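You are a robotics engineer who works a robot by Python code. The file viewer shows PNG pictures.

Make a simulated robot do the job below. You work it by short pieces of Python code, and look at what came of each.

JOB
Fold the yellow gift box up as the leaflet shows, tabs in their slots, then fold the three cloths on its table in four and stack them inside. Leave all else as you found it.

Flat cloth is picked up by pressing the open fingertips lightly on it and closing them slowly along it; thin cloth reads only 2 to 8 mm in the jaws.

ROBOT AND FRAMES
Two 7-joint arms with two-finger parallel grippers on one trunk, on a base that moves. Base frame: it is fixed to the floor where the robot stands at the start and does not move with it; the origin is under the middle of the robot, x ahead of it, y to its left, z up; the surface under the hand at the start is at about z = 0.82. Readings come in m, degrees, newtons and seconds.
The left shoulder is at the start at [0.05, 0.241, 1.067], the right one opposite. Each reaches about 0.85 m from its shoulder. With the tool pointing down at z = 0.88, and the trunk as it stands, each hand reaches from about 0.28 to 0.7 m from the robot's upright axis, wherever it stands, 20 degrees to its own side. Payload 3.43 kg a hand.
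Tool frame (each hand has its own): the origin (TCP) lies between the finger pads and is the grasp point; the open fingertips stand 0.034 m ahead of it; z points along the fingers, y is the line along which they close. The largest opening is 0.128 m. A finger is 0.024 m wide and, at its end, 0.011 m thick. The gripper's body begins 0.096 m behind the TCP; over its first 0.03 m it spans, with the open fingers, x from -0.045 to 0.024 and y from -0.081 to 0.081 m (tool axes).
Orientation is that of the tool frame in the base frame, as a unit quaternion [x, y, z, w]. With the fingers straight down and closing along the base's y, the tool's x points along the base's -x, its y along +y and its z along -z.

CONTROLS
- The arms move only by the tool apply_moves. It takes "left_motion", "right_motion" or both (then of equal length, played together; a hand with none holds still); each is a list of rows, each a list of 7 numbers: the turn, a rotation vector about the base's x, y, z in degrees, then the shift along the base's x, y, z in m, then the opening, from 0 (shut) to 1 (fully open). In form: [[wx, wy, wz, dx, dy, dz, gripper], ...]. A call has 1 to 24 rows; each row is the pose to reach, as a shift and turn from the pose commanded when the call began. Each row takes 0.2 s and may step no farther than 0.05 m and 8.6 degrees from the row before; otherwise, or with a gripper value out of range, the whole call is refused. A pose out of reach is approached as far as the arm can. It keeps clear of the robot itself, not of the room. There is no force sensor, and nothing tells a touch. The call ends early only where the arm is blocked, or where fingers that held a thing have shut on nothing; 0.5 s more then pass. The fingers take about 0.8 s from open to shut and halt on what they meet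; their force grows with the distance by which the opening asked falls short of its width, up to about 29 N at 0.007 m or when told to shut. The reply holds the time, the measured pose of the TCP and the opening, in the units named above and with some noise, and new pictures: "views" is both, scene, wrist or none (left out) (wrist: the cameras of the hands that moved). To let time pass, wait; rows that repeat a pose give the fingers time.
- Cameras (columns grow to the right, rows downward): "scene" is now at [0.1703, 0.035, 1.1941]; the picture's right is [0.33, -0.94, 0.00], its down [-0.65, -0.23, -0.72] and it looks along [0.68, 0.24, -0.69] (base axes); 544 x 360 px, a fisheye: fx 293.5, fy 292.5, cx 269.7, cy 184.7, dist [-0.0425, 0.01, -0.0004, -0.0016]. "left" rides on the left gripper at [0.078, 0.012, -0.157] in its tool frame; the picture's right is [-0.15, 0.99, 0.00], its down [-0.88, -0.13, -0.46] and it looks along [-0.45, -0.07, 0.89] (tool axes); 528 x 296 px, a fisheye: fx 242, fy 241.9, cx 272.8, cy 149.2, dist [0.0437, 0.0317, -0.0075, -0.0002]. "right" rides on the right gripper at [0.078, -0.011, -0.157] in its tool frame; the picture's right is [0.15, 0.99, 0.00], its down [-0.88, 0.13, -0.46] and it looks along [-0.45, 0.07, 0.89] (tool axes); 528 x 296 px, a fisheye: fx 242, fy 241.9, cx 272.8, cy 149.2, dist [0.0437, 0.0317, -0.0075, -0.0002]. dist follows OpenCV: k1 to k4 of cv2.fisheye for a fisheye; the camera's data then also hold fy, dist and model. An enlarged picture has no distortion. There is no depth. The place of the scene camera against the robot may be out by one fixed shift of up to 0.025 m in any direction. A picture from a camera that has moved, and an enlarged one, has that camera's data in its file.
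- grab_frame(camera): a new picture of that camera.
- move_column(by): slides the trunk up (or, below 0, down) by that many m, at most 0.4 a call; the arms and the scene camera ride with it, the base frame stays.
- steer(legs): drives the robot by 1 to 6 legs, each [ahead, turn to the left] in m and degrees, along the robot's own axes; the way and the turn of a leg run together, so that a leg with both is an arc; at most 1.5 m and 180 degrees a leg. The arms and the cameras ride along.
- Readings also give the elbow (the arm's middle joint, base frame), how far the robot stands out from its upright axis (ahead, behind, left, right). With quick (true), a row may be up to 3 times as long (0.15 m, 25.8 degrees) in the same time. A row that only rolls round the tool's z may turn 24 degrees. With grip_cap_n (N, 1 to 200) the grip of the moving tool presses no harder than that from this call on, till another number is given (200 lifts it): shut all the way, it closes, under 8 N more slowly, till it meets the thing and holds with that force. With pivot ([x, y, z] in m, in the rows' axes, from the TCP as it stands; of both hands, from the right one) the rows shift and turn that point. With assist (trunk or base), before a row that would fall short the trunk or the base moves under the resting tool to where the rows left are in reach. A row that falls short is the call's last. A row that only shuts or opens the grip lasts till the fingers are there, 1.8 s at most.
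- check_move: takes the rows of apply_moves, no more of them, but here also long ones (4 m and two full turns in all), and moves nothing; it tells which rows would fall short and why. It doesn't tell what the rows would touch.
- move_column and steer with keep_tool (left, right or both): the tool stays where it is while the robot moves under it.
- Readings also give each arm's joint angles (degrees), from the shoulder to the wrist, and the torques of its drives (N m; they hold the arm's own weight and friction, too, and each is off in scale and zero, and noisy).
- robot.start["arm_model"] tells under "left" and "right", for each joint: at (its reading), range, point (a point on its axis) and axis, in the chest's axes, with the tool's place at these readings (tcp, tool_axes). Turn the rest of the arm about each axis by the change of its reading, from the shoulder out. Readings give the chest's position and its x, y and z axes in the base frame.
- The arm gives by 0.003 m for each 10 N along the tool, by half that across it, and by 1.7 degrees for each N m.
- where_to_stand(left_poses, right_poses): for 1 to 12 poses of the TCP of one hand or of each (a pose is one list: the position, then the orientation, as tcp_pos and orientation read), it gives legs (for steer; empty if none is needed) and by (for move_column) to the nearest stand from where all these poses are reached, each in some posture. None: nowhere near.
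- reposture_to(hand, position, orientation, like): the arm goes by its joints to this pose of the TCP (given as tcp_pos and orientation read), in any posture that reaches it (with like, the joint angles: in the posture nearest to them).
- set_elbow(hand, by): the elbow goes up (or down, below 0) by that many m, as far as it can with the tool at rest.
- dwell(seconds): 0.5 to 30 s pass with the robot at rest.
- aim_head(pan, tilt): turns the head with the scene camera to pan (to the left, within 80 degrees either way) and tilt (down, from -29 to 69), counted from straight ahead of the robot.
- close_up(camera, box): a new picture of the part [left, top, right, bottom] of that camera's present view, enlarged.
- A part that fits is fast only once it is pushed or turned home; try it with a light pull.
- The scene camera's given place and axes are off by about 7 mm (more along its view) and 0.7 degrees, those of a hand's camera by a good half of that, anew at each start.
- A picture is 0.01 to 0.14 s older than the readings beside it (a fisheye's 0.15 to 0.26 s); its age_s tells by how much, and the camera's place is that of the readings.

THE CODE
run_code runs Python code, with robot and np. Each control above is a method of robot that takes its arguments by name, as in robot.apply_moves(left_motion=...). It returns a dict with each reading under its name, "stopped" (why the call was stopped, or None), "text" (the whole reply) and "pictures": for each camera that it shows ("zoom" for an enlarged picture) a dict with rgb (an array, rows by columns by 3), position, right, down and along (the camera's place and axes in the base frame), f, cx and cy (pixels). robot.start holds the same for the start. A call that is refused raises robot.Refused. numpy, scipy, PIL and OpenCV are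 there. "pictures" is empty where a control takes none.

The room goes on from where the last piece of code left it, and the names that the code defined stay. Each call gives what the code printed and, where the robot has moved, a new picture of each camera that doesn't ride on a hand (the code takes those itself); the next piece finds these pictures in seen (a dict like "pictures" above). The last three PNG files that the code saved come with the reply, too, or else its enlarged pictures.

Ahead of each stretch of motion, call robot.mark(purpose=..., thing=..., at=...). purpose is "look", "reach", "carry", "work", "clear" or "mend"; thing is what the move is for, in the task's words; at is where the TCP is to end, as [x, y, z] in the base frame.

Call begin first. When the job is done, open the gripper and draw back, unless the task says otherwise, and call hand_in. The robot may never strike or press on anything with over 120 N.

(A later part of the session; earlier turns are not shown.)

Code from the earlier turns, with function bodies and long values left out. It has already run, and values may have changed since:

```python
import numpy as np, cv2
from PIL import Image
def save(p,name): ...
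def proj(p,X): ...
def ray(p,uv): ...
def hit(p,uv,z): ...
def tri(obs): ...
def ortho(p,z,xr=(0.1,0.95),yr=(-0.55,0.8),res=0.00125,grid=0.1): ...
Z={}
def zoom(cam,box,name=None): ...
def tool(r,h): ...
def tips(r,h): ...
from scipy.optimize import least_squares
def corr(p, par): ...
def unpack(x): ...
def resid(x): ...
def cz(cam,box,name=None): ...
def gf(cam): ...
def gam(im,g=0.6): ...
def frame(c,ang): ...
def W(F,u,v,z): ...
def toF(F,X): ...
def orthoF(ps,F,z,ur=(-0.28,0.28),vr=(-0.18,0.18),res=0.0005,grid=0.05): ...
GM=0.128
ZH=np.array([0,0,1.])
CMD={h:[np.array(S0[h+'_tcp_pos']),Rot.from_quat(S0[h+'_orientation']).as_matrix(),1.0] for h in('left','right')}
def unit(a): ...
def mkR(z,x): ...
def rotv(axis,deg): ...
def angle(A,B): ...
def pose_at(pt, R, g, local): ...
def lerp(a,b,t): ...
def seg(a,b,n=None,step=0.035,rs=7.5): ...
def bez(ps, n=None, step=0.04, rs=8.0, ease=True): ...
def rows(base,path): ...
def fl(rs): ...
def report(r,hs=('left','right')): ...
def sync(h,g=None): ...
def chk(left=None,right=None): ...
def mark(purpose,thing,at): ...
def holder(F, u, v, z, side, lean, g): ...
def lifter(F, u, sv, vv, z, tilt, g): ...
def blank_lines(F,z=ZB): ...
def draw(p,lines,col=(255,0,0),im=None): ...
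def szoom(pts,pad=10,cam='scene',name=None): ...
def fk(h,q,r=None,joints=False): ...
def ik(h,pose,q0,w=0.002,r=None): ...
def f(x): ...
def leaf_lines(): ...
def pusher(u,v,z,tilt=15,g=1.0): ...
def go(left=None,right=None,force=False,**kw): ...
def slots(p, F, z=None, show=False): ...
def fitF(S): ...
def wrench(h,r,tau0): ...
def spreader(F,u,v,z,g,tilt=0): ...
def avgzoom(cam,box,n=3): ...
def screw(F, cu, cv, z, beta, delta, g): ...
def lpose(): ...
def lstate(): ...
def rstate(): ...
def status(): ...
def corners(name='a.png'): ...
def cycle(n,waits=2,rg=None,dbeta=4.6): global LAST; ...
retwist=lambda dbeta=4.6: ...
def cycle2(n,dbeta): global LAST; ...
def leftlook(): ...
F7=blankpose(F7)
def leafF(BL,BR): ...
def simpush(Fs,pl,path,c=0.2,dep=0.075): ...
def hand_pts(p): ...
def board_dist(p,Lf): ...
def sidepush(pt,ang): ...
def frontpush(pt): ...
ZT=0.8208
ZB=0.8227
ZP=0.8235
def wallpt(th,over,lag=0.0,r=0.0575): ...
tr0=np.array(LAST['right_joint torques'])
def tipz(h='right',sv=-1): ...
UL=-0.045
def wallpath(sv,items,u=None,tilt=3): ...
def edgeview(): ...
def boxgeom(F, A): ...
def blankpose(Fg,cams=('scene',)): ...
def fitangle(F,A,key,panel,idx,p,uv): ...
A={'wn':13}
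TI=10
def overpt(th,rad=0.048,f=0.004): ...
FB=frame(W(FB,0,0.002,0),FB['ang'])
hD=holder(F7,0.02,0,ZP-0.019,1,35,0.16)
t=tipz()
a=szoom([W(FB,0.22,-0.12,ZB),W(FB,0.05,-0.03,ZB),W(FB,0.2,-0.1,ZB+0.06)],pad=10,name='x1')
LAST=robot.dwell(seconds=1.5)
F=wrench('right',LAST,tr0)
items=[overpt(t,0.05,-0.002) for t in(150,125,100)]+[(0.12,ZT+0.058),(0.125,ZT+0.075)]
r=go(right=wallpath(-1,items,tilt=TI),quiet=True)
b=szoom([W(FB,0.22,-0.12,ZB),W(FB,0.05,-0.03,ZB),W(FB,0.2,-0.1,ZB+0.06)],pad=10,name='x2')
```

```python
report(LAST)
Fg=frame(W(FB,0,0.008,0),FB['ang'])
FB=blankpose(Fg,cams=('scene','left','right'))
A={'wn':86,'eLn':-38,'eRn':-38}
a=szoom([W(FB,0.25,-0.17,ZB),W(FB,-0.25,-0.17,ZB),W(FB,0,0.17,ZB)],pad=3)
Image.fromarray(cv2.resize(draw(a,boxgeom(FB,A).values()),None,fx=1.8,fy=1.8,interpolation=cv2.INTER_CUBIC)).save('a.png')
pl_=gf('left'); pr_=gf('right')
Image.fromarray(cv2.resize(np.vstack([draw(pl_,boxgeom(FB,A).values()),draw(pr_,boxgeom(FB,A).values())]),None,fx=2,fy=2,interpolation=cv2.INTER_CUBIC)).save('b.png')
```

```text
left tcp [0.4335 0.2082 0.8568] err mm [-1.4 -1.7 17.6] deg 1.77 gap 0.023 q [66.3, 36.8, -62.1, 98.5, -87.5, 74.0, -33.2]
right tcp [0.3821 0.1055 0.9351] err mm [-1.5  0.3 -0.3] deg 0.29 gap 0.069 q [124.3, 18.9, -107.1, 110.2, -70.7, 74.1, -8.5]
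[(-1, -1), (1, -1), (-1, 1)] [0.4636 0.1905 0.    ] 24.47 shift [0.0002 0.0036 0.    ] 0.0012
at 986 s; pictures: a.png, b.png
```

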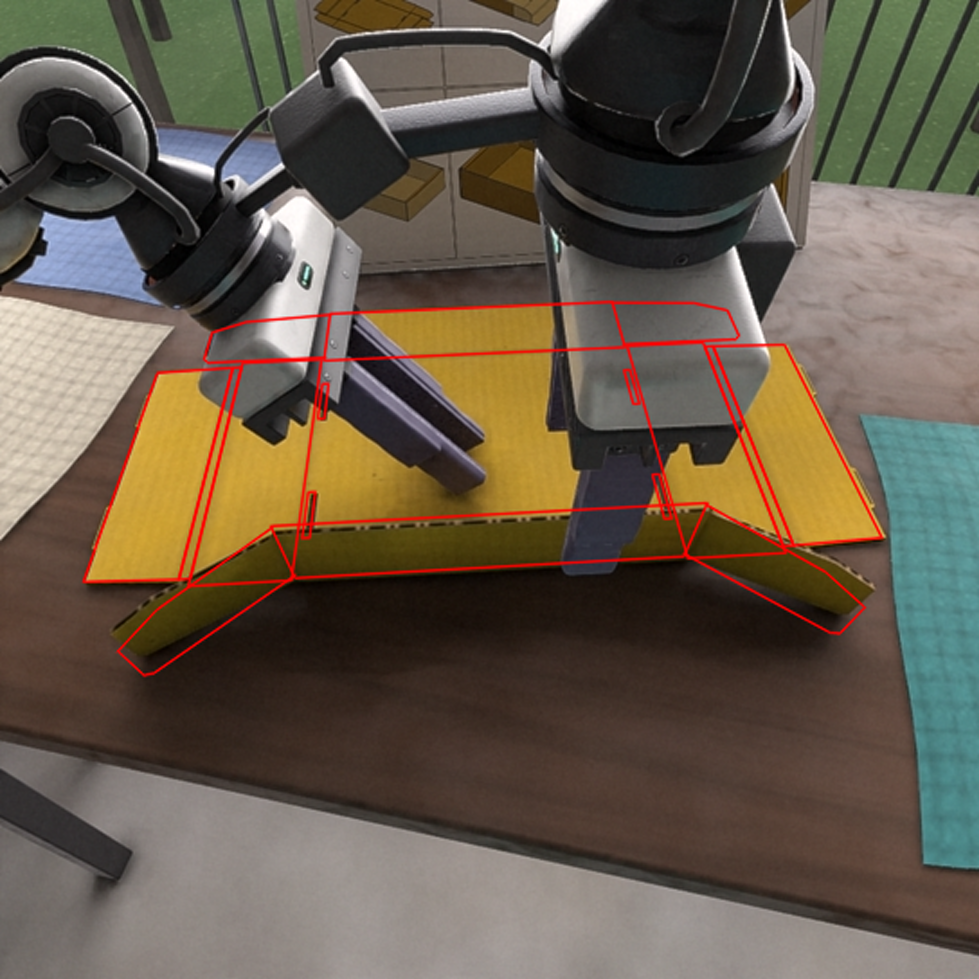

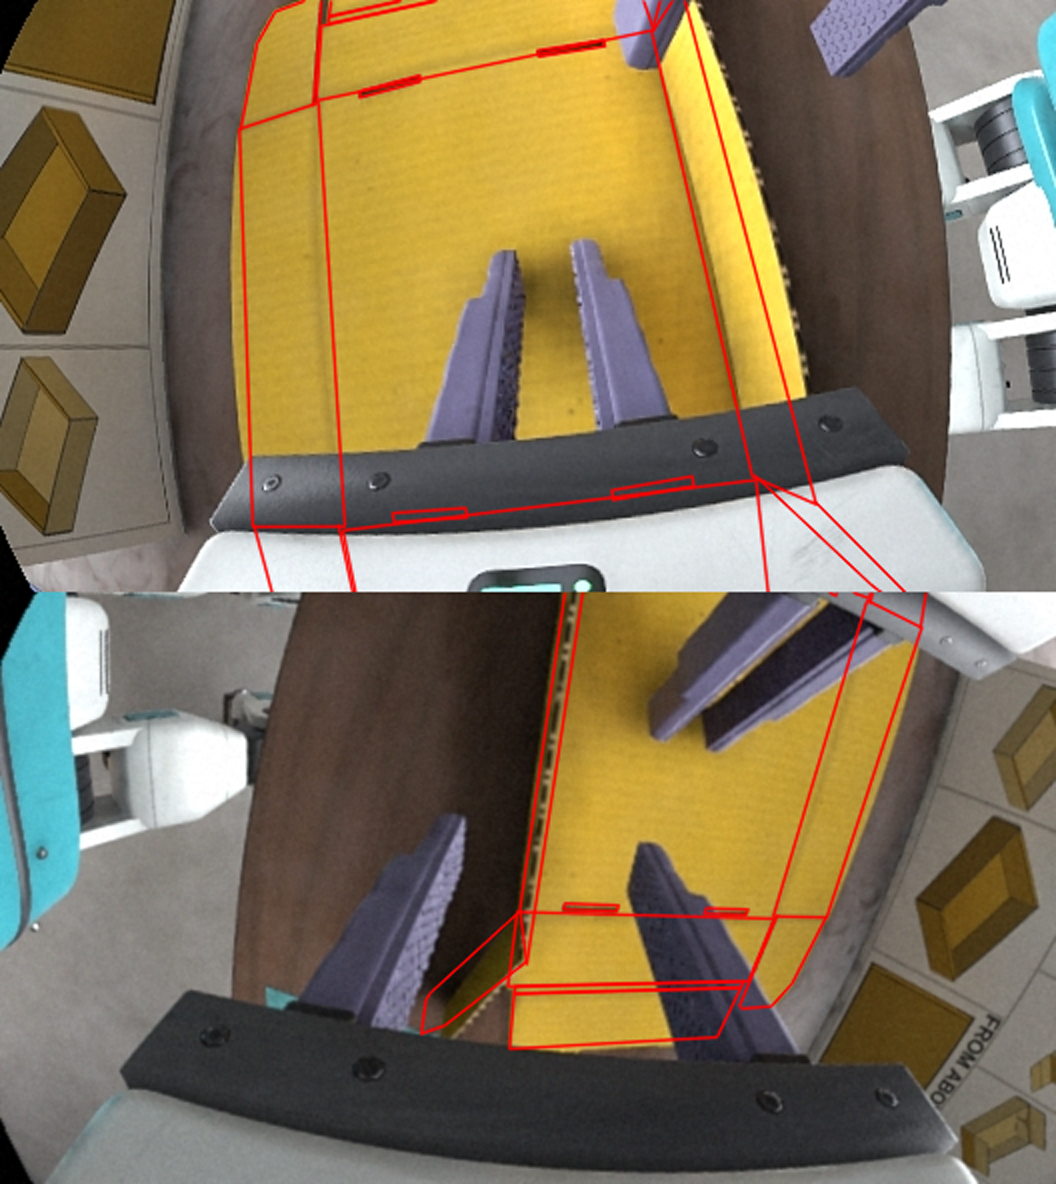

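```python
A={'wn':86,'eLn':-31,'eRn':-31}
Fn=frame((0.435,0.166),FB['ang']); d=Fn['c']-FB['c']
c0=list(CMD['left']); c1=[c0[0]+ZH*0.011,c0[1],0.5]; c2=[c1[0]+d*1.04,c1[1],0.5]; c3=[c2[0]-ZH*0.011,c2[1],0.5]
pl=seg(c0,c1,3)+bez([c1,c2],n=5)+seg(c2,c3,3)
UL=-0.055; GO=0.92
r0=list(CMD['right']); rA=lifter(Fn,UL,1,0.165,ZT+0.075,3,GO); rB=lifter(Fn,UL,1,0.165,ZT+0.012,3,GO)
pr=bez([r0,[r0[0]+ZH*0.01,r0[1],0.7],rA,rB],n=11)
mark('reach','yellow gift box',rB[0])
r=go(left=pl,right=pr)
FB=blankpose(Fn,cams=('scene','right'))
b=cz('right',[300,60,480,200]); a=szoom([W(FB,0.25,-0.17,ZB),W(FB,-0.25,-0.17,ZB),W(FB,0,0.17,ZB)],pad=3)
Image.fromarray(np.hstack([draw(a,boxgeom(FB,A).values())[:528],draw(b,boxgeom(FB,A).values())])).save('a.png')
```

```text
t 988.2
left tcp [0.4076 0.1869 0.8569] err mm [ 2.4  2.6 17.7] deg 1.54 gap 0.0637 q [65.2, 38.3, -62.7, 106.4, -90.1, 72.7, -26.3]
right tcp [0.5554 0.1616 0.8684] err mm [-0.7  0.9 -1.4] deg 0.19 gap 0.1157 q [101.6, 0.6, -109.7, 45.6, -66.2, 87.0, -52.3]
slots hidden [(-1, 1)]
at 988 s; pictures: scene, a.png
```

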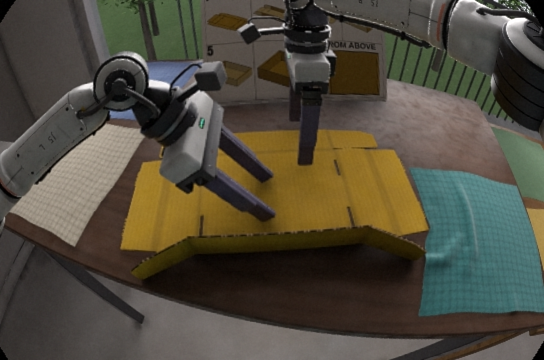

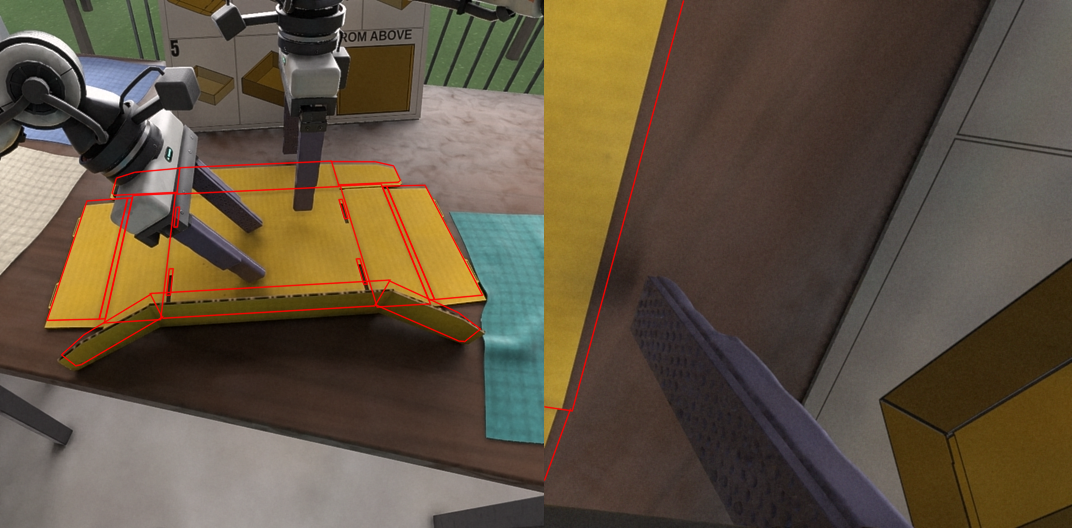

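```python
a=szoom([W(FB,0.245,-0.1,ZB),W(FB,0.10,0.1,ZB)],pad=5,name='y1'); b=szoom([W(FB,-0.245,-0.1,ZB),W(FB,-0.10,0.16,ZB)],pad=5,name='y2')
Image.fromarray(np.hstack([a['rgb'],b['rgb']])).save('a.png')
```

```text
at 988 s; pictures: a.png
```

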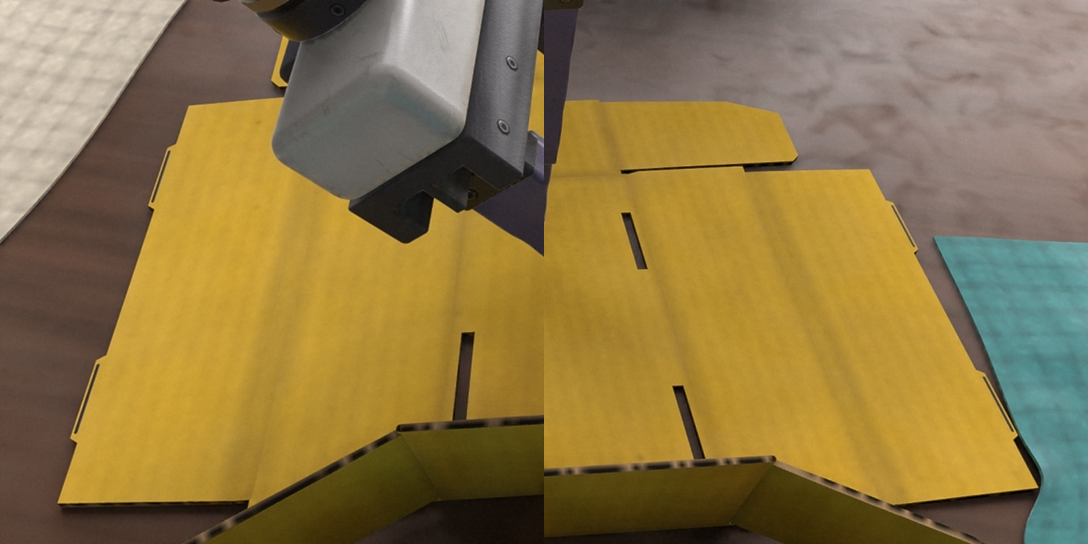

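```python
def fitpts(lst,z=ZB):
    A_=np.array([l[2] for l in lst]); B=np.array([hit(Z[n],uv,z)[:2] for n,uv,_ in lst])
    s=least_squares(lambda x:(np.array([W(frame(x[:2],x[2]),a,b,0)[:2] for a,b in A_])-B).ravel(),np.r_[B.mean(0),20]); print(s.x.round(4),(s.fun*1000).round(1)); return frame(s.x[:2],s.x[2])
FB=fitpts([('y1',(58,502),(0.239,-0.091)),('y1',(189,106),(0.239,0.091)),('y1',(468,333),(0.1118,-0.033)),('y2',(83,213),(-0.1118,0.069)),('y2',(99,268),(-0.1118,0.033)),('y2',(134,386),(-0.1118,-0.033)),('y2',(55,100),(-0.1155,0.154))])
def wallpath(sv,items,u=None,tilt=3,g=None):
    return [lifter(FB,UL if u is None else u,sv,sv*v,z,tilt,GO if g is None else g) for v,z in items]
tr1=np.array(LAST['right_joint torques'])
mark('work','yellow gift box',lifter(FB,UL,1,0.14,ZT+0.027,3,GO)[0])
r=go(right=wallpath(1,[(0.160,ZT+0.004),(0.158,ZT-0.0003),(0.153,ZT-0.0003),(0.147,ZT-0.0003),(0.143,ZT-0.0003)]))
print(tipz('right',1),wrench('right',LAST,tr1).round(1)); report(LAST,['left'])
b=cz('right',[340,110,430,190]); Image.fromarray(gam(b['rgb'],0.7)).save('a.png')
```

```text
[ 0.4268  0.1617 24.7091] [-1.1 -0.1  0.4  1.   0.   0.3  0.1 -0.  -0.2 -0.4  0.2 -0.4  0.6 -0.3]
t 989.5
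right tcp [0.5337 0.148  0.8577] err mm [5.8 0.3 0.2] deg 1.68 gap 0.118 q [103.4, 6.9, -110.3, 60.7, -68.0, 82.1, -44.1]
[-0.058   0.1495  0.8221] [13.5  3.1 -1.6]
left tcp [0.4045 0.1848 0.8569] err mm [-0.7  0.5 17.7] deg 1.61 gap 0.0642 q [65.2, 38.3, -62.7, 106.7, -89.7, 73.0, -26.8]
at 990 s; pictures: scene, a.png
```

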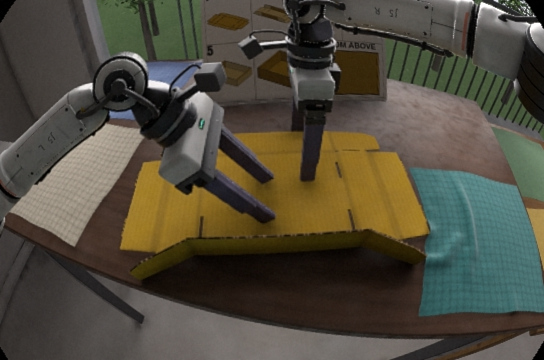

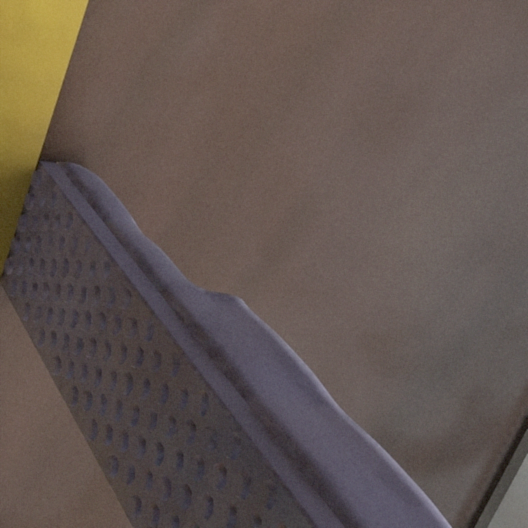

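```python
FB=frame(W(FB,0,-0.0035,0),FB['ang'])
items=[wallpt(t,o,l) for t,o,l in((3,0.0075,0),(7,0.0075,-0.0005),(11,0.0078,-0.001),(16,0.008,-0.001),(21,0.008,-0.001),(26,0.008,-0.0005),(31,0.008,0.0))]
r=go(right=wallpath(1,items),quiet=True); t=tipz('right',1); F=wrench('right',LAST,tr1)
print(t,np.degrees(np.arctan2(t[2]-ZT,t[1]-0.0965)).round(1),(F@FB['v']).round(1),F[2].round(1)); report(LAST,['left'])
b=cz('right',[300,80,460,220]); a=szoom([W(FB,-0.245,0.05,ZB),W(FB,0.0,0.16,ZB+0.04)],pad=5,name='y2')
Image.fromarray(gam(np.hstack([a['rgb'][:528],b['rgb']]),0.7)).save('a.png')
```

```text
[-0.0578  0.1444  0.852 ] 33.1 12.3 -0.7
left tcp [0.4046 0.1848 0.8568] err mm [-0.6  0.5 17.6] deg 1.48 gap 0.0642 q [65.4, 38.3, -62.7, 106.7, -89.6, 73.1, -26.7]
at 991 s; pictures: scene, a.png
```

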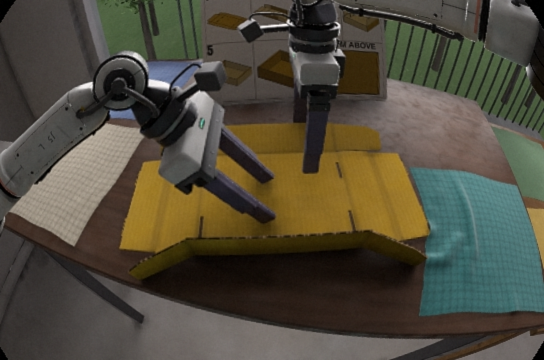

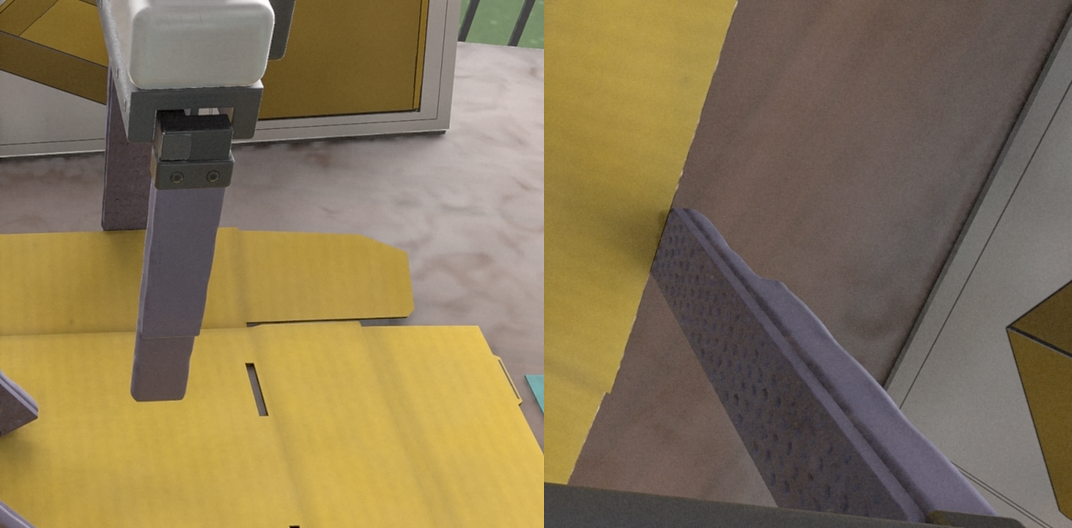

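```python
TI=7
pre=wallpath(1,[(0.152,ZT+0.021),(0.163,ZT+0.010),(0.161,ZT+0.002)],tilt=5)
items=[(0.150,ZT+0.002)]+[wallpt(t,o,l) for t,o,l in((16,0.007,0.011),(24,0.009,0.011),(34,0.0095,0.011),(45,0.0095,0.011),(57,0.009,0.011),(70,0.008,0.011),(84,0.0065,0.0115))]+[overpt(t,0.046,0.003) for t in(100,115,128,136,141)]
mark('work','yellow gift box',lifter(FB,UL,1,items[-1][0],items[-1][1],TI,GO)[0])
r=go(right=pre+wallpath(1,items,tilt=TI),quiet=True); t=tipz('right',1); F=wrench('right',LAST,tr1)
print(t,np.degrees(np.arctan2(t[2]-ZT,t[1]-0.0965-0.0013)).round(1),(F@FB['v']).round(1),F[2].round(1)); report(LAST,['left'])
a=szoom([W(FB,-0.245,0.02,ZB),W(FB,0.0,0.16,ZB+0.04)],pad=5,name='y2')
Image.fromarray(gam(draw(a,boxgeom(FB,{**A,'wf':140}).values()),0.8)).save('a.png')
```

```text
[-0.0538  0.0627  0.8543] 136.3 7.0 4.6
left tcp [0.4044 0.1846 0.8568] err mm [-0.8  0.3 17.6] deg 1.67 gap 0.0642 q [65.2, 38.2, -62.7, 106.5, -89.6, 73.1, -27.0]
at 995 s; pictures: scene, a.png
```

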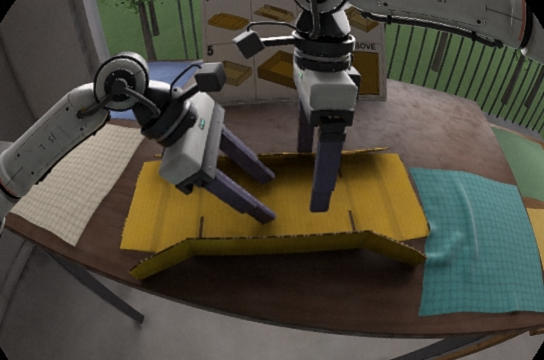

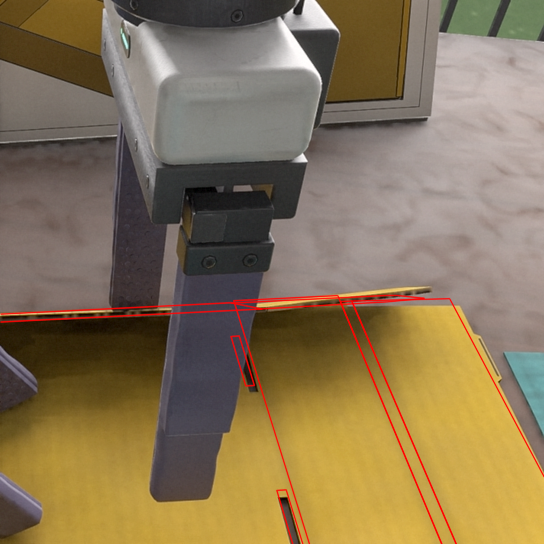

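```python
def fingerpose(F,u,v,z,g,sv,tilt=0,h='right',lean=0):
    # jaws along v, camera inward; the middle of the tip of the finger on side sv (0: both, shut) at (u,v,z)
    s=1 if h=='right' else -1
    zt=-ZH+np.tan(np.radians(tilt))*F['v']+s*np.tan(np.radians(lean))*F['u']
    R=mkR(zt,s*F['u']); sy=np.sign(R[:,1]@F['v'])*sv
    return pose_at(W(F,u,v,z),R,g,[0,sy*(g*GM/2+0.0055),0.034])
def earpt(su,sv,e,l,b,vh=0.0965,extra=0.0):
    t=np.radians(e); d=np.array([su*np.cos(t),-sv*np.sin(t)]); n=np.array([su*np.sin(t),sv*np.cos(t)])
    return np.array([su*0.1145,sv*vh])+l*d+(0.012*abs(n[0])+b*abs(n[1])+0.0013-extra)*n
FB=frame(W(FB,0,-0.002,0),FB['ang'])
rel=wallpath(1,[overpt(t,0.048,-0.003) for t in(122,98)],tilt=6)+[fingerpose(FB,-0.065,0.130,ZT+0.04,0.8,1),fingerpose(FB,-0.10,0.14,ZT+0.03,0.65,1),fingerpose(FB,-0.14,0.14,ZT+0.02,0.5,1),fingerpose(FB,-0.172,0.135,ZT+0.016,0.47,1)]
mark('reach','yellow gift box',rel[-1][0])
r=go(right=rel,quiet=True)
a=szoom([W(FB,-0.245,0.02,ZB),W(FB,0.0,0.16,ZB+0.04)],pad=5,name='y2'); b=cz('right',[220,0,480,220])
Image.fromarray(gam(np.hstack([draw(a,boxgeom(FB,{**A,'wf':68}).values())[:528],draw(b,boxgeom(FB,{**A,'wf':68}).values())]),0.8)).save('a.png')
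```

```text
at 997 s; pictures: scene, a.png
```

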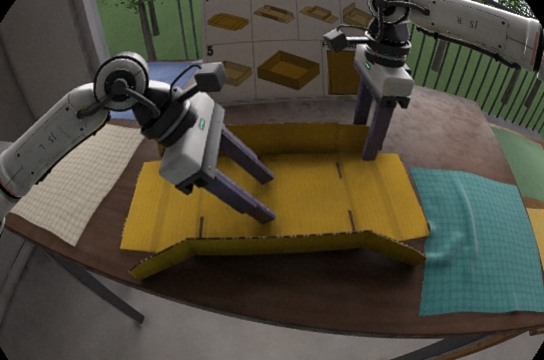

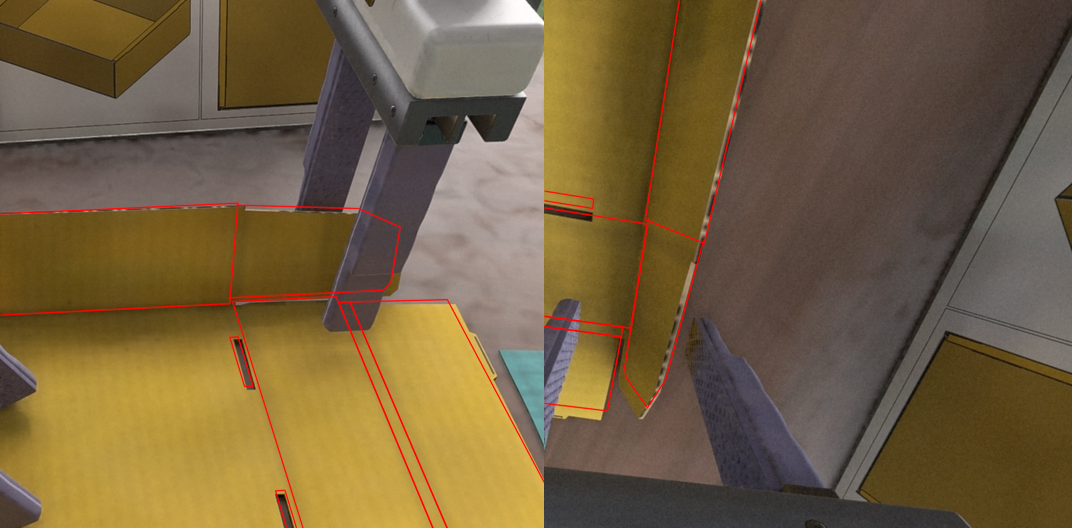

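```python
FB=frame(W(FB,-0.002,-0.0015,0),FB['ang']); A['wf']=69
tr1=np.array(LAST['right_joint torques'])
es=[0,20,42,65,88,110,130,145,156,163]
vh=np.interp(es,[0,60,120,163],[0.112,0.104,0.103,0.106])
path=[fingerpose(FB,*earpt(-1,1,e,0.058,0.0055,v_),ZT+0.016,0.40,1) for e,v_ in zip(es,vh)]
mark('work','yellow gift box',path[-1][0])
r=go(right=path); print(wrench('right',LAST,tr1).round(1))
a=szoom([W(FB,-0.2,-0.02,ZB),W(FB,0.02,0.14,ZB+0.06)],pad=5,name='y2'); b=cz('right',[220,40,480,220]); c=cz('left',[80,0,330,160])
Image.fromarray(gam(np.hstack([a['rgb'][:528],b['rgb'],c['rgb']]),0.8)).save('a.png')
```

```text
t 999.2
right tcp [0.4903 0.1215 0.8702] err mm [-0.7  0.7 -0.6] deg 0.26 gap 0.0513 q [108.6, 14.6, -110.8, 80.2, -69.1, 78.5, -34.3]
[-0.1 -1.1  0.5]
at 999 s; pictures: scene, a.png
```

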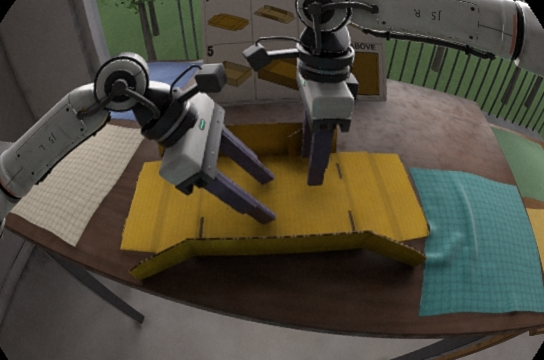

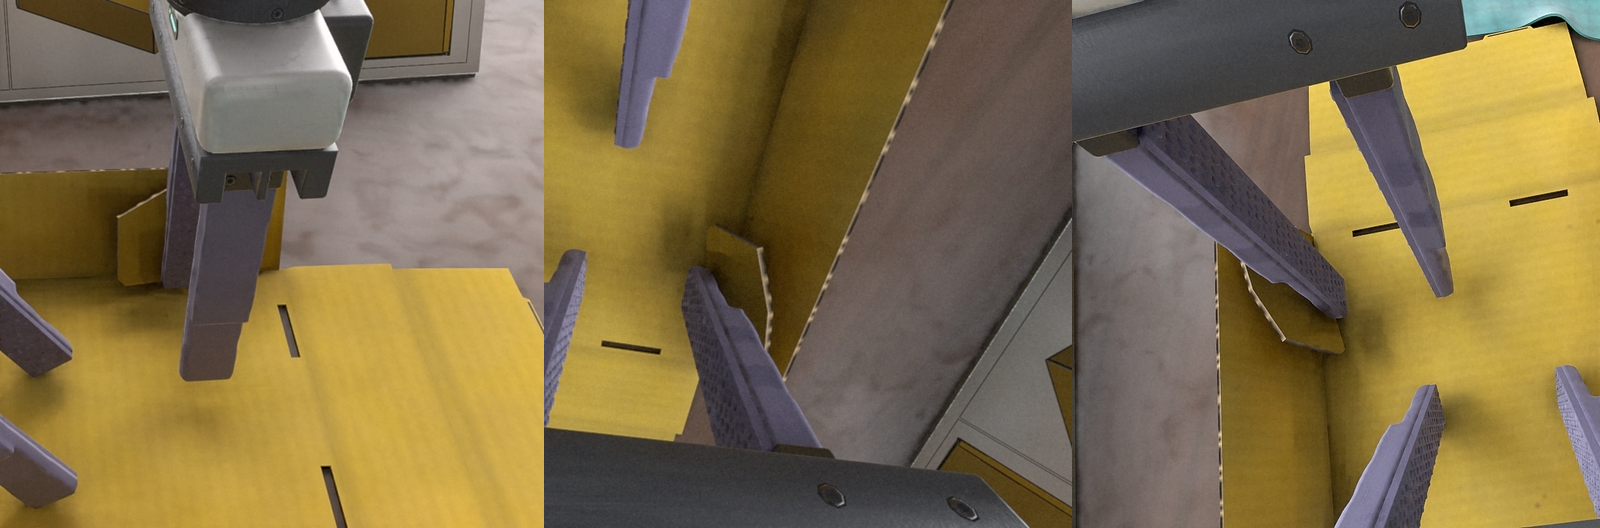

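```python
p1=fingerpose(FB,*earpt(-1,1,173,0.058,0.0055,0.107),ZT+0.016,0.40,1)
back=[fingerpose(FB,*earpt(-1,1,e,0.06,0.0055,0.104,-0.002),ZT+z,g,1) for e,z,g in((148,0.016,0.35),(120,0.018,0.3),(92,0.022,0.25),(68,0.035,0.15))]
n0=earpt(-1,-1,-31,0.06,0.011,0.099,-0.012)
over=bez([back[-1],fingerpose(FB,-0.17,0.0,ZT+0.11,0,0),fingerpose(FB,n0[0],n0[1]-0.01,ZT+0.12,0,0),fingerpose(FB,n0[0],n0[1],ZT+0.04,0,0)],ease=False)
print([toF(FB,p[0]+p[1][:,2]*0.034).round(3).tolist() for p in over])
mark('reach','yellow gift box',over[-1][0])
r=go(right=[p1,p1]+back+over)
A['eRf']=85
a=szoom([W(FB,-0.25,-0.17,ZB),W(FB,0.0,0.14,ZB+0.06)],pad=5,name='y2'); b=cz('right',[120,20,500,250]); c=cz('left',[80,0,400,200])
Image.fromarray(gam(np.hstack([draw(a,boxgeom(FB,A).values())[:528],draw(b,boxgeom(FB,A).values()),draw(c,boxgeom(FB,A).values())]),0.8)).save('a.png')
```

```text
[[-0.158, 0.017, 0.883], [-0.16, -0.013, 0.901], [-0.16, -0.046, 0.912], [-0.158, -0.081, 0.917], [-0.155, -0.116, 0.912], [-0.152, -0.146, 0.894], [-0.151, -0.155, 0.861]]
t 1002.5
right tcp [ 0.3423 -0.0448  0.8939] err mm [-1.6  0.1 -0.9] deg 0.37 gap 0.0 q [124.5, 44.8, -112.3, 133.6, -70.1, 76.7, -12.6]
at 1003 s; pictures: scene, a.png
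```

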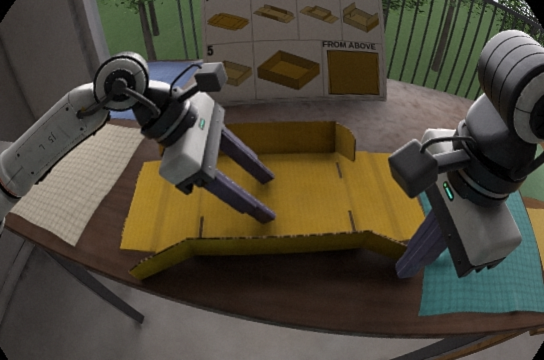

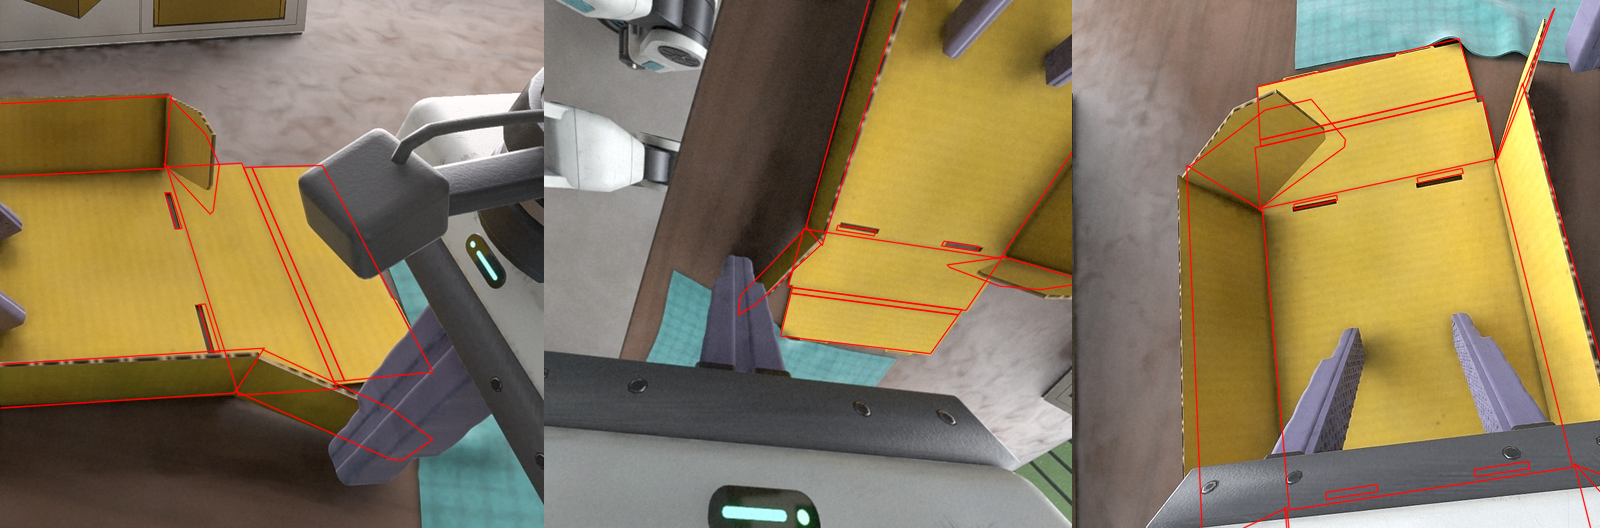

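```python
def fitA(F,A,keys,obs):
    def f(x):
        G=boxgeom(F,{**A,**dict(zip(keys,x))}); return np.concatenate([proj(p,G[pan][i])-np.array(uv) for p,pan,i,uv in obs])
    s=least_squares(f,[A.get(k,0)+1. for k in keys]); print(dict(zip(keys,s.x.round(1))),s.fun.round(1)); return dict(zip(keys,s.x))
print(fitA(FB,A,['wf','eRf'],[(a,'eRf',2,(215,137)),(a,'eRf',3,(213,185)),(c,'eRf',2,(203,92)),(c,'eRf',3,(253,130)),(a,'wf',2,(168,96))]))
es=[-31,-8,15,40,65,90,115,138,155,166,173]
path=[fingerpose(FB,n0[0],n0[1]+0.003,ZT+0.02,0,0)]+[fingerpose(FB,*earpt(-1,-1,e,0.058,0.011,np.interp(e,[0,60,140,173],[0.096,0.096,0.099,0.102])),ZT+0.014,0,0) for e in es]
mark('work','yellow gift box',path[-1][0])
r=go(right=path+path[-1:]); print(wrench('right',LAST,tr1).round(1))
c=cz('left',[200,0,480,200]); b=cz('right',[140,40,420,220])
Image.fromarray(gam(np.hstack([b['rgb'],c['rgb']]),0.8)).save('a.png')
```

```text
{'wf': np.float64(58.5), 'eRf': np.float64(87.0)} [-2.7 -1.5 -3.5  0.9  3.4 -4.2  1.  -3.4 -1.2 -3.3]
{'wf': np.float64(58.524918848130675), 'eRf': np.float64(87.03854343357027)}
t 1005.3
right tcp [0.376  0.0698 0.8681] err mm [ 4.2  0.1 -0.7] deg 0.97 gap 0.0 q [115.7, 23.0, -111.0, 112.5, -72.1, 72.6, -11.7]
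[10.2 -1.7  2.4]
at 1005 s; pictures: scene, a.png
```

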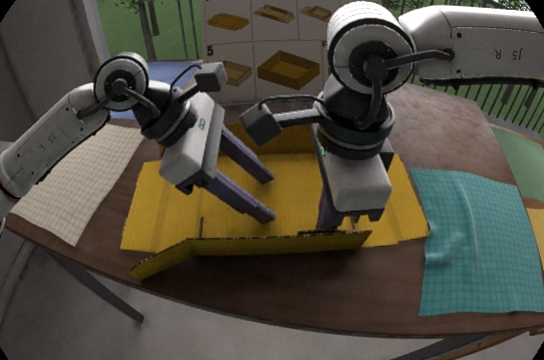

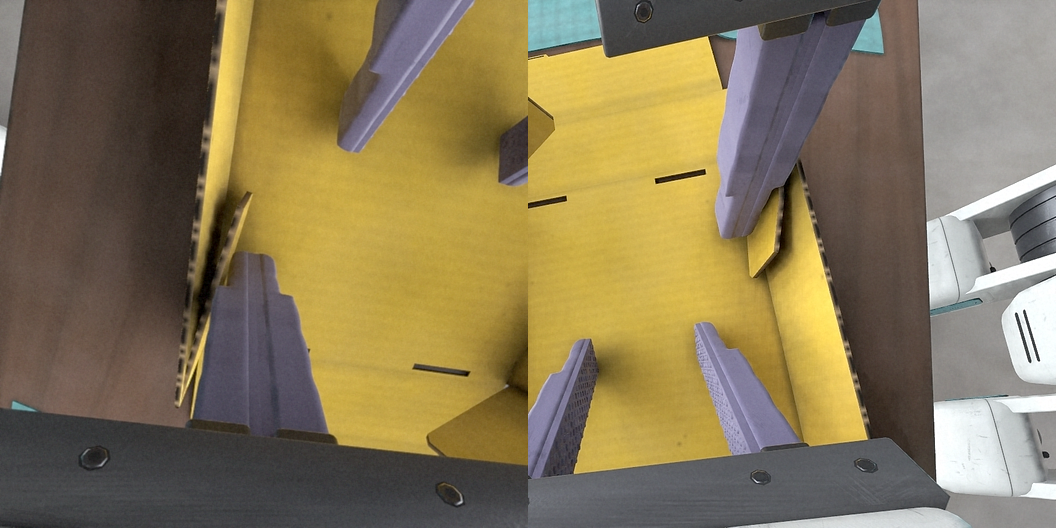

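```python
back=[fingerpose(FB,*earpt(-1,-1,e,0.06,0.011,0.098,-0.002),ZT+z,g,0) for e,z,g in((148,0.014,0),(120,0.016,0),(92,0.022,0),(70,0.04,0))]
def holderR(F,u,vn,z,g,lean=30):
    # right hand leaning toward -u; the pad of the near finger at v=vn
    return holder(F,u,vn+g*GM/2,z,-1,lean,g)
hR=holderR(FB,-0.045,0.007,ZP+0.075,1.0)
mid=lerp(back[-1],hR,0.4); mid[0]=W(FB,-0.14,-0.02,ZT+0.17)
pr=back+bez([back[-1],mid,hR],ease=False)
c0=list(CMD['left']); c1=[c0[0]+ZH*0.05,c0[1],0.3]
lE=fingerpose(FB,0.172,0.155,ZT+0.075,0,0,h='left',lean=15)
c2=lerp(c1,lE,0.5); c2[0]=W(FB,0.12,0.03,ZT+0.17); c2[2]=0
pl=[c0]*3+bez([c0,c1,c2,lE])
mark('reach','yellow gift box',lE[0])
r=go(left=pl,right=pr)
sync('left',0.0)
a=szoom([W(FB,0.25,-0.17,ZB),W(FB,-0.25,-0.17,ZB),W(FB,0,0.17,ZB+0.05)],pad=3,name='y1')
A.update(wf=60,wn=75,eRf=87,eRn=87)
Image.fromarray(cv2.resize(draw(a,boxgeom(FB,A).values()),None,fx=1.8,fy=1.8,interpolation=cv2.INTER_CUBIC)).save('a.png')
pl_=gf('left'); pr_=gf('right')
Image.fromarray(cv2.resize(np.vstack([draw(pl_,boxgeom(FB,A).values()),draw(pr_,boxgeom(FB,A).values())]),None,fx=2,fy=2,interpolation=cv2.INTER_CUBIC)).save('b.png')
```

```text
t 1008.5
left tcp [0.4856 0.3858 0.9285] err mm [-0.9 -0.2 -0.1] deg 0.35 gap 0.0 q [87.3, 30.3, -65.9, 62.9, -90.2, 99.8, -52.3]
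right tcp [0.5065 0.1398 0.9338] err mm [-0.8  0.1 -0.1] deg 0.37 gap 0.1281 q [104.5, 29.1, -99.6, 79.3, -54.8, 69.7, -49.3]
at 1009 s; pictures: scene, a.png, b.png
```

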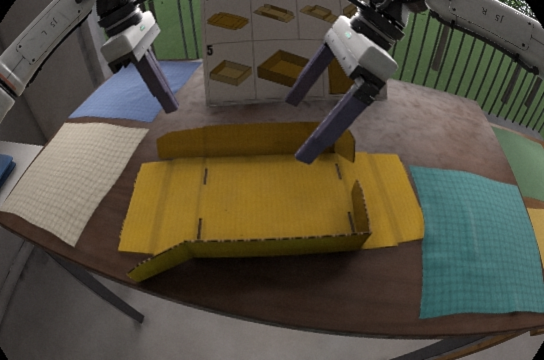

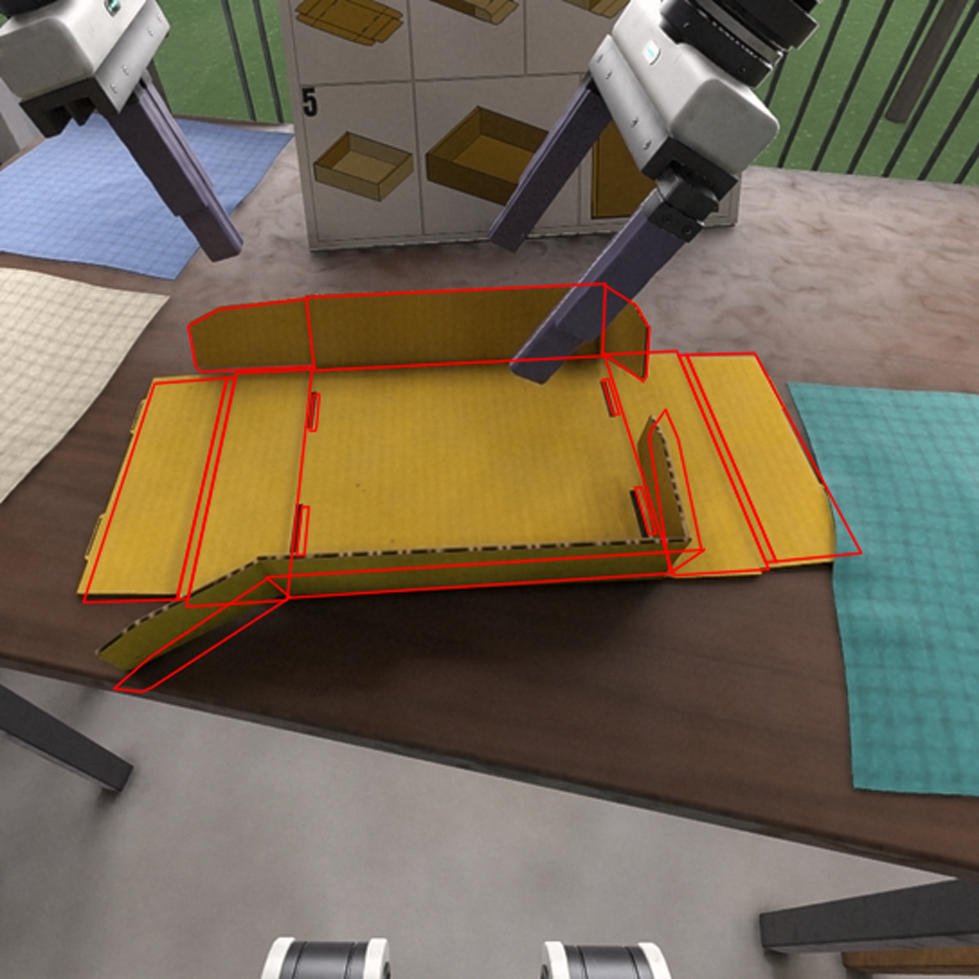

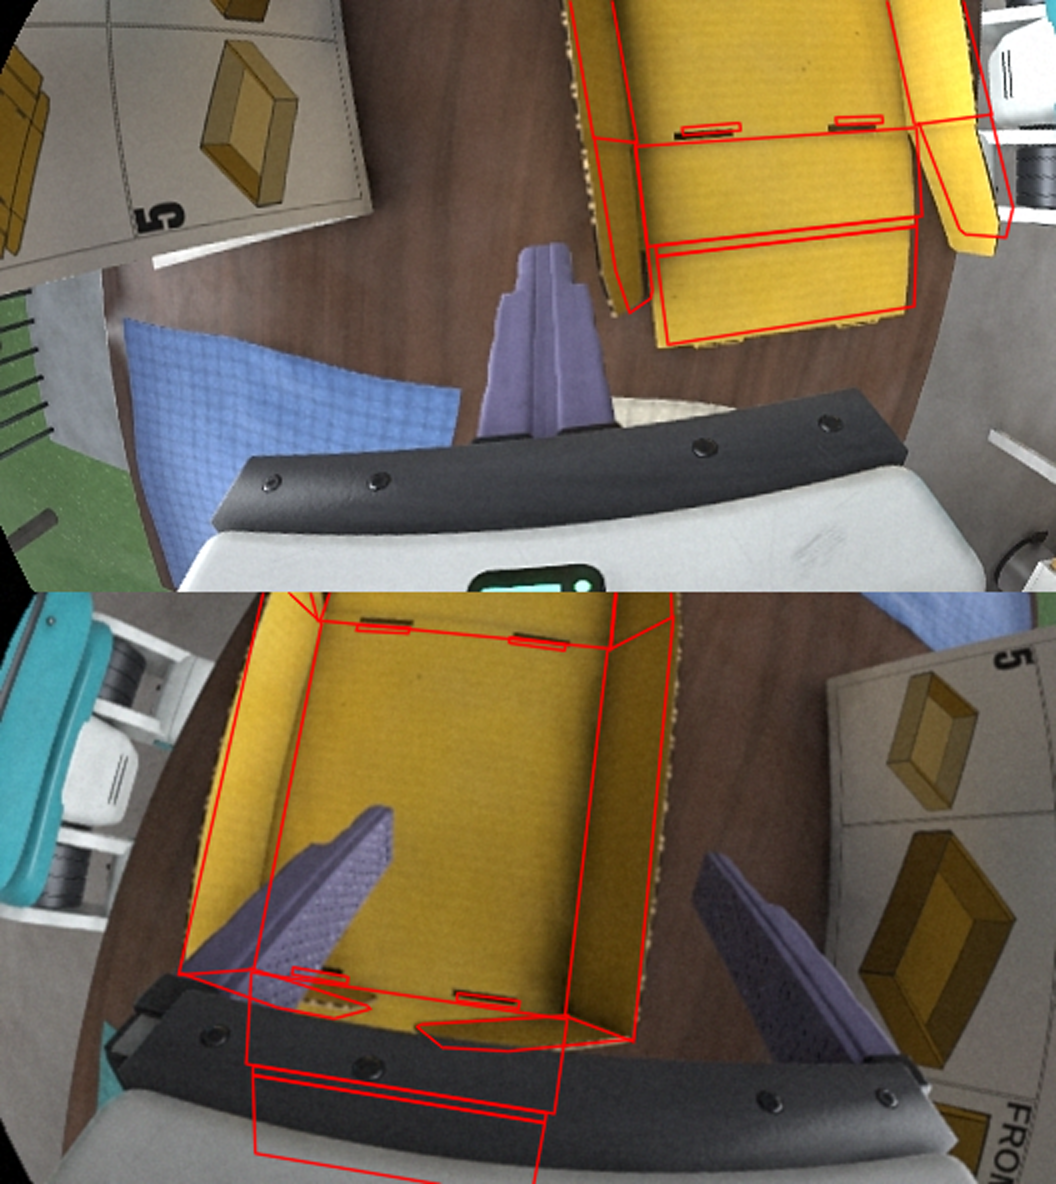

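```python
FB=blankpose(FB)
A['wn']=84
hR1=holderR(FB,-0.045,0.007,ZP+0.002,1.0); hR2=holderR(FB,-0.045,0.007,ZP-0.006,1.0)
def lf(u,v,z,g=0,sv=0,lean=15): return fingerpose(FB,u,v,z,g,sv,h='left',lean=lean)
l1=lf(0.168,0.152,ZT+0.022)
es=[0,20,42,65,88,110,130,145,157,166,174]
vh=np.interp(es,[0,60,120,174],[0.122,0.108,0.106,0.110])
orbit=[lf(*earpt(1,1,e,0.056,0.011,v_),ZT+0.018) for e,v_ in zip(es,vh)]
mark('work','yellow gift box',orbit[-1][0])
r=go(right=bez([CMD['right'],hR1],n=4)+seg(hR1,hR2,2),left=bez([CMD['left'],l1],n=6)+orbit+orbit[-1:])
print(LAST['left_joint torques'])
b=cz('left',[140,40,420,220]); c=cz('right',[200,0,480,200])
Image.fromarray(gam(np.hstack([b['rgb'],c['rgb']]),0.8)).save('a.png')
```

```text
[(-1, 1), (-1, -1), (1, 1), (1, -1)] [0.4197 0.1599 0.    ] 23.49 shift [ 0.0033 -0.0002  0.    ] 0.0004
t 1012.3
left tcp [0.4749 0.2603 0.8723] err mm [-0.5  0.9  0.7] deg 0.42 gap 0.0 q [80.4, 24.9, -69.0, 79.2, -93.3, 92.8, -34.1]
right tcp [0.5051 0.141  0.8573] err mm [-0.3  0.1  4.4] deg 1.01 gap 0.1279 q [97.8, 29.4, -103.5, 81.1, -58.1, 61.2, -50.1]
[14.29, -0.92, 5.22, 1.26, -0.19, -0.85, 0.01]
at 1012 s; pictures: scene, a.png
```

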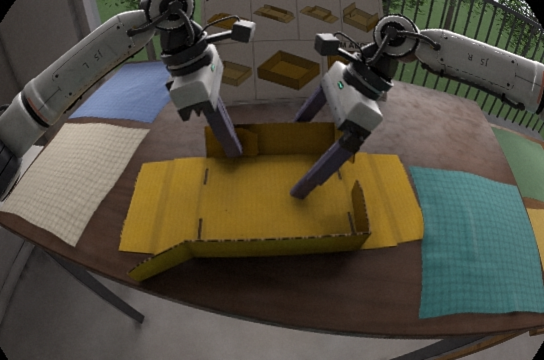

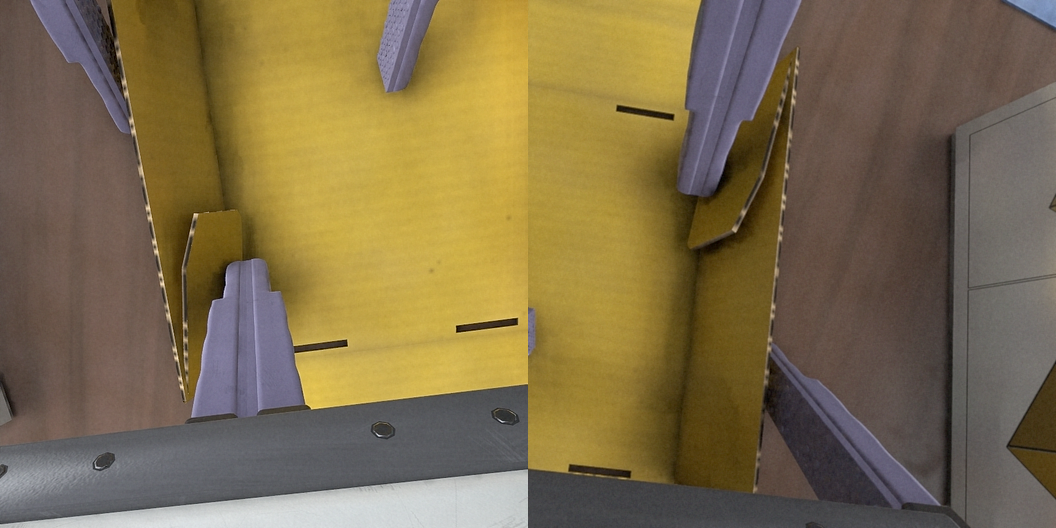

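```python
back=[lf(*earpt(1,1,e,0.058,0.011,0.106,-0.002),ZT+z) for e,z in((148,0.018),(120,0.02),(92,0.026),(68,0.04))]
n0=earpt(1,-1,-31,0.058,0.011,0.100,-0.012)
over=bez([back[-1],lf(0.175,0.0,ZT+0.11),lf(n0[0],n0[1]-0.012,ZT+0.125),lf(n0[0],n0[1],ZT+0.04)],ease=False)
print([toF(FB,p[0]+p[1][:,2]*0.034).round(3).tolist() for p in over])
es=[-31,-8,15,40,65,90,115,138,155,164,170]
orbit=[lf(n0[0],n0[1]+0.003,ZT+0.022)]+[lf(*earpt(1,-1,e,0.056,0.011,np.interp(e,[0,60,140,170],[0.096,0.096,0.099,0.101])),ZT+0.016) for e in es]
mark('work','yellow gift box',orbit[-1][0])
r=go(left=back+over+orbit+orbit[-1:]); print(LAST['left_joint torques'])
b=cz('left',[140,40,420,220]); c=cz('right',[60,0,340,200])
Image.fromarray(gam(np.hstack([b['rgb'],c['rgb']]),0.8)).save('a.png')
```

```text
[[0.16, 0.031, 0.885], [0.162, -0.003, 0.903], [0.162, -0.039, 0.914], [0.159, -0.076, 0.919], [0.156, -0.114, 0.915], [0.151, -0.146, 0.897], [0.149, -0.155, 0.861]]
t 1017.4
left tcp [0.3209 0.194  0.8692] err mm [ 0.2  0.1 -0.4] deg 0.19 gap 0.0 q [75.8, 37.0, -68.4, 121.0, -91.8, 92.1, -5.0]
[11.45, 0.35, 5.93, 0.92, 0.24, -0.32, 0.01]
at 1018 s; pictures: scene, a.png
```

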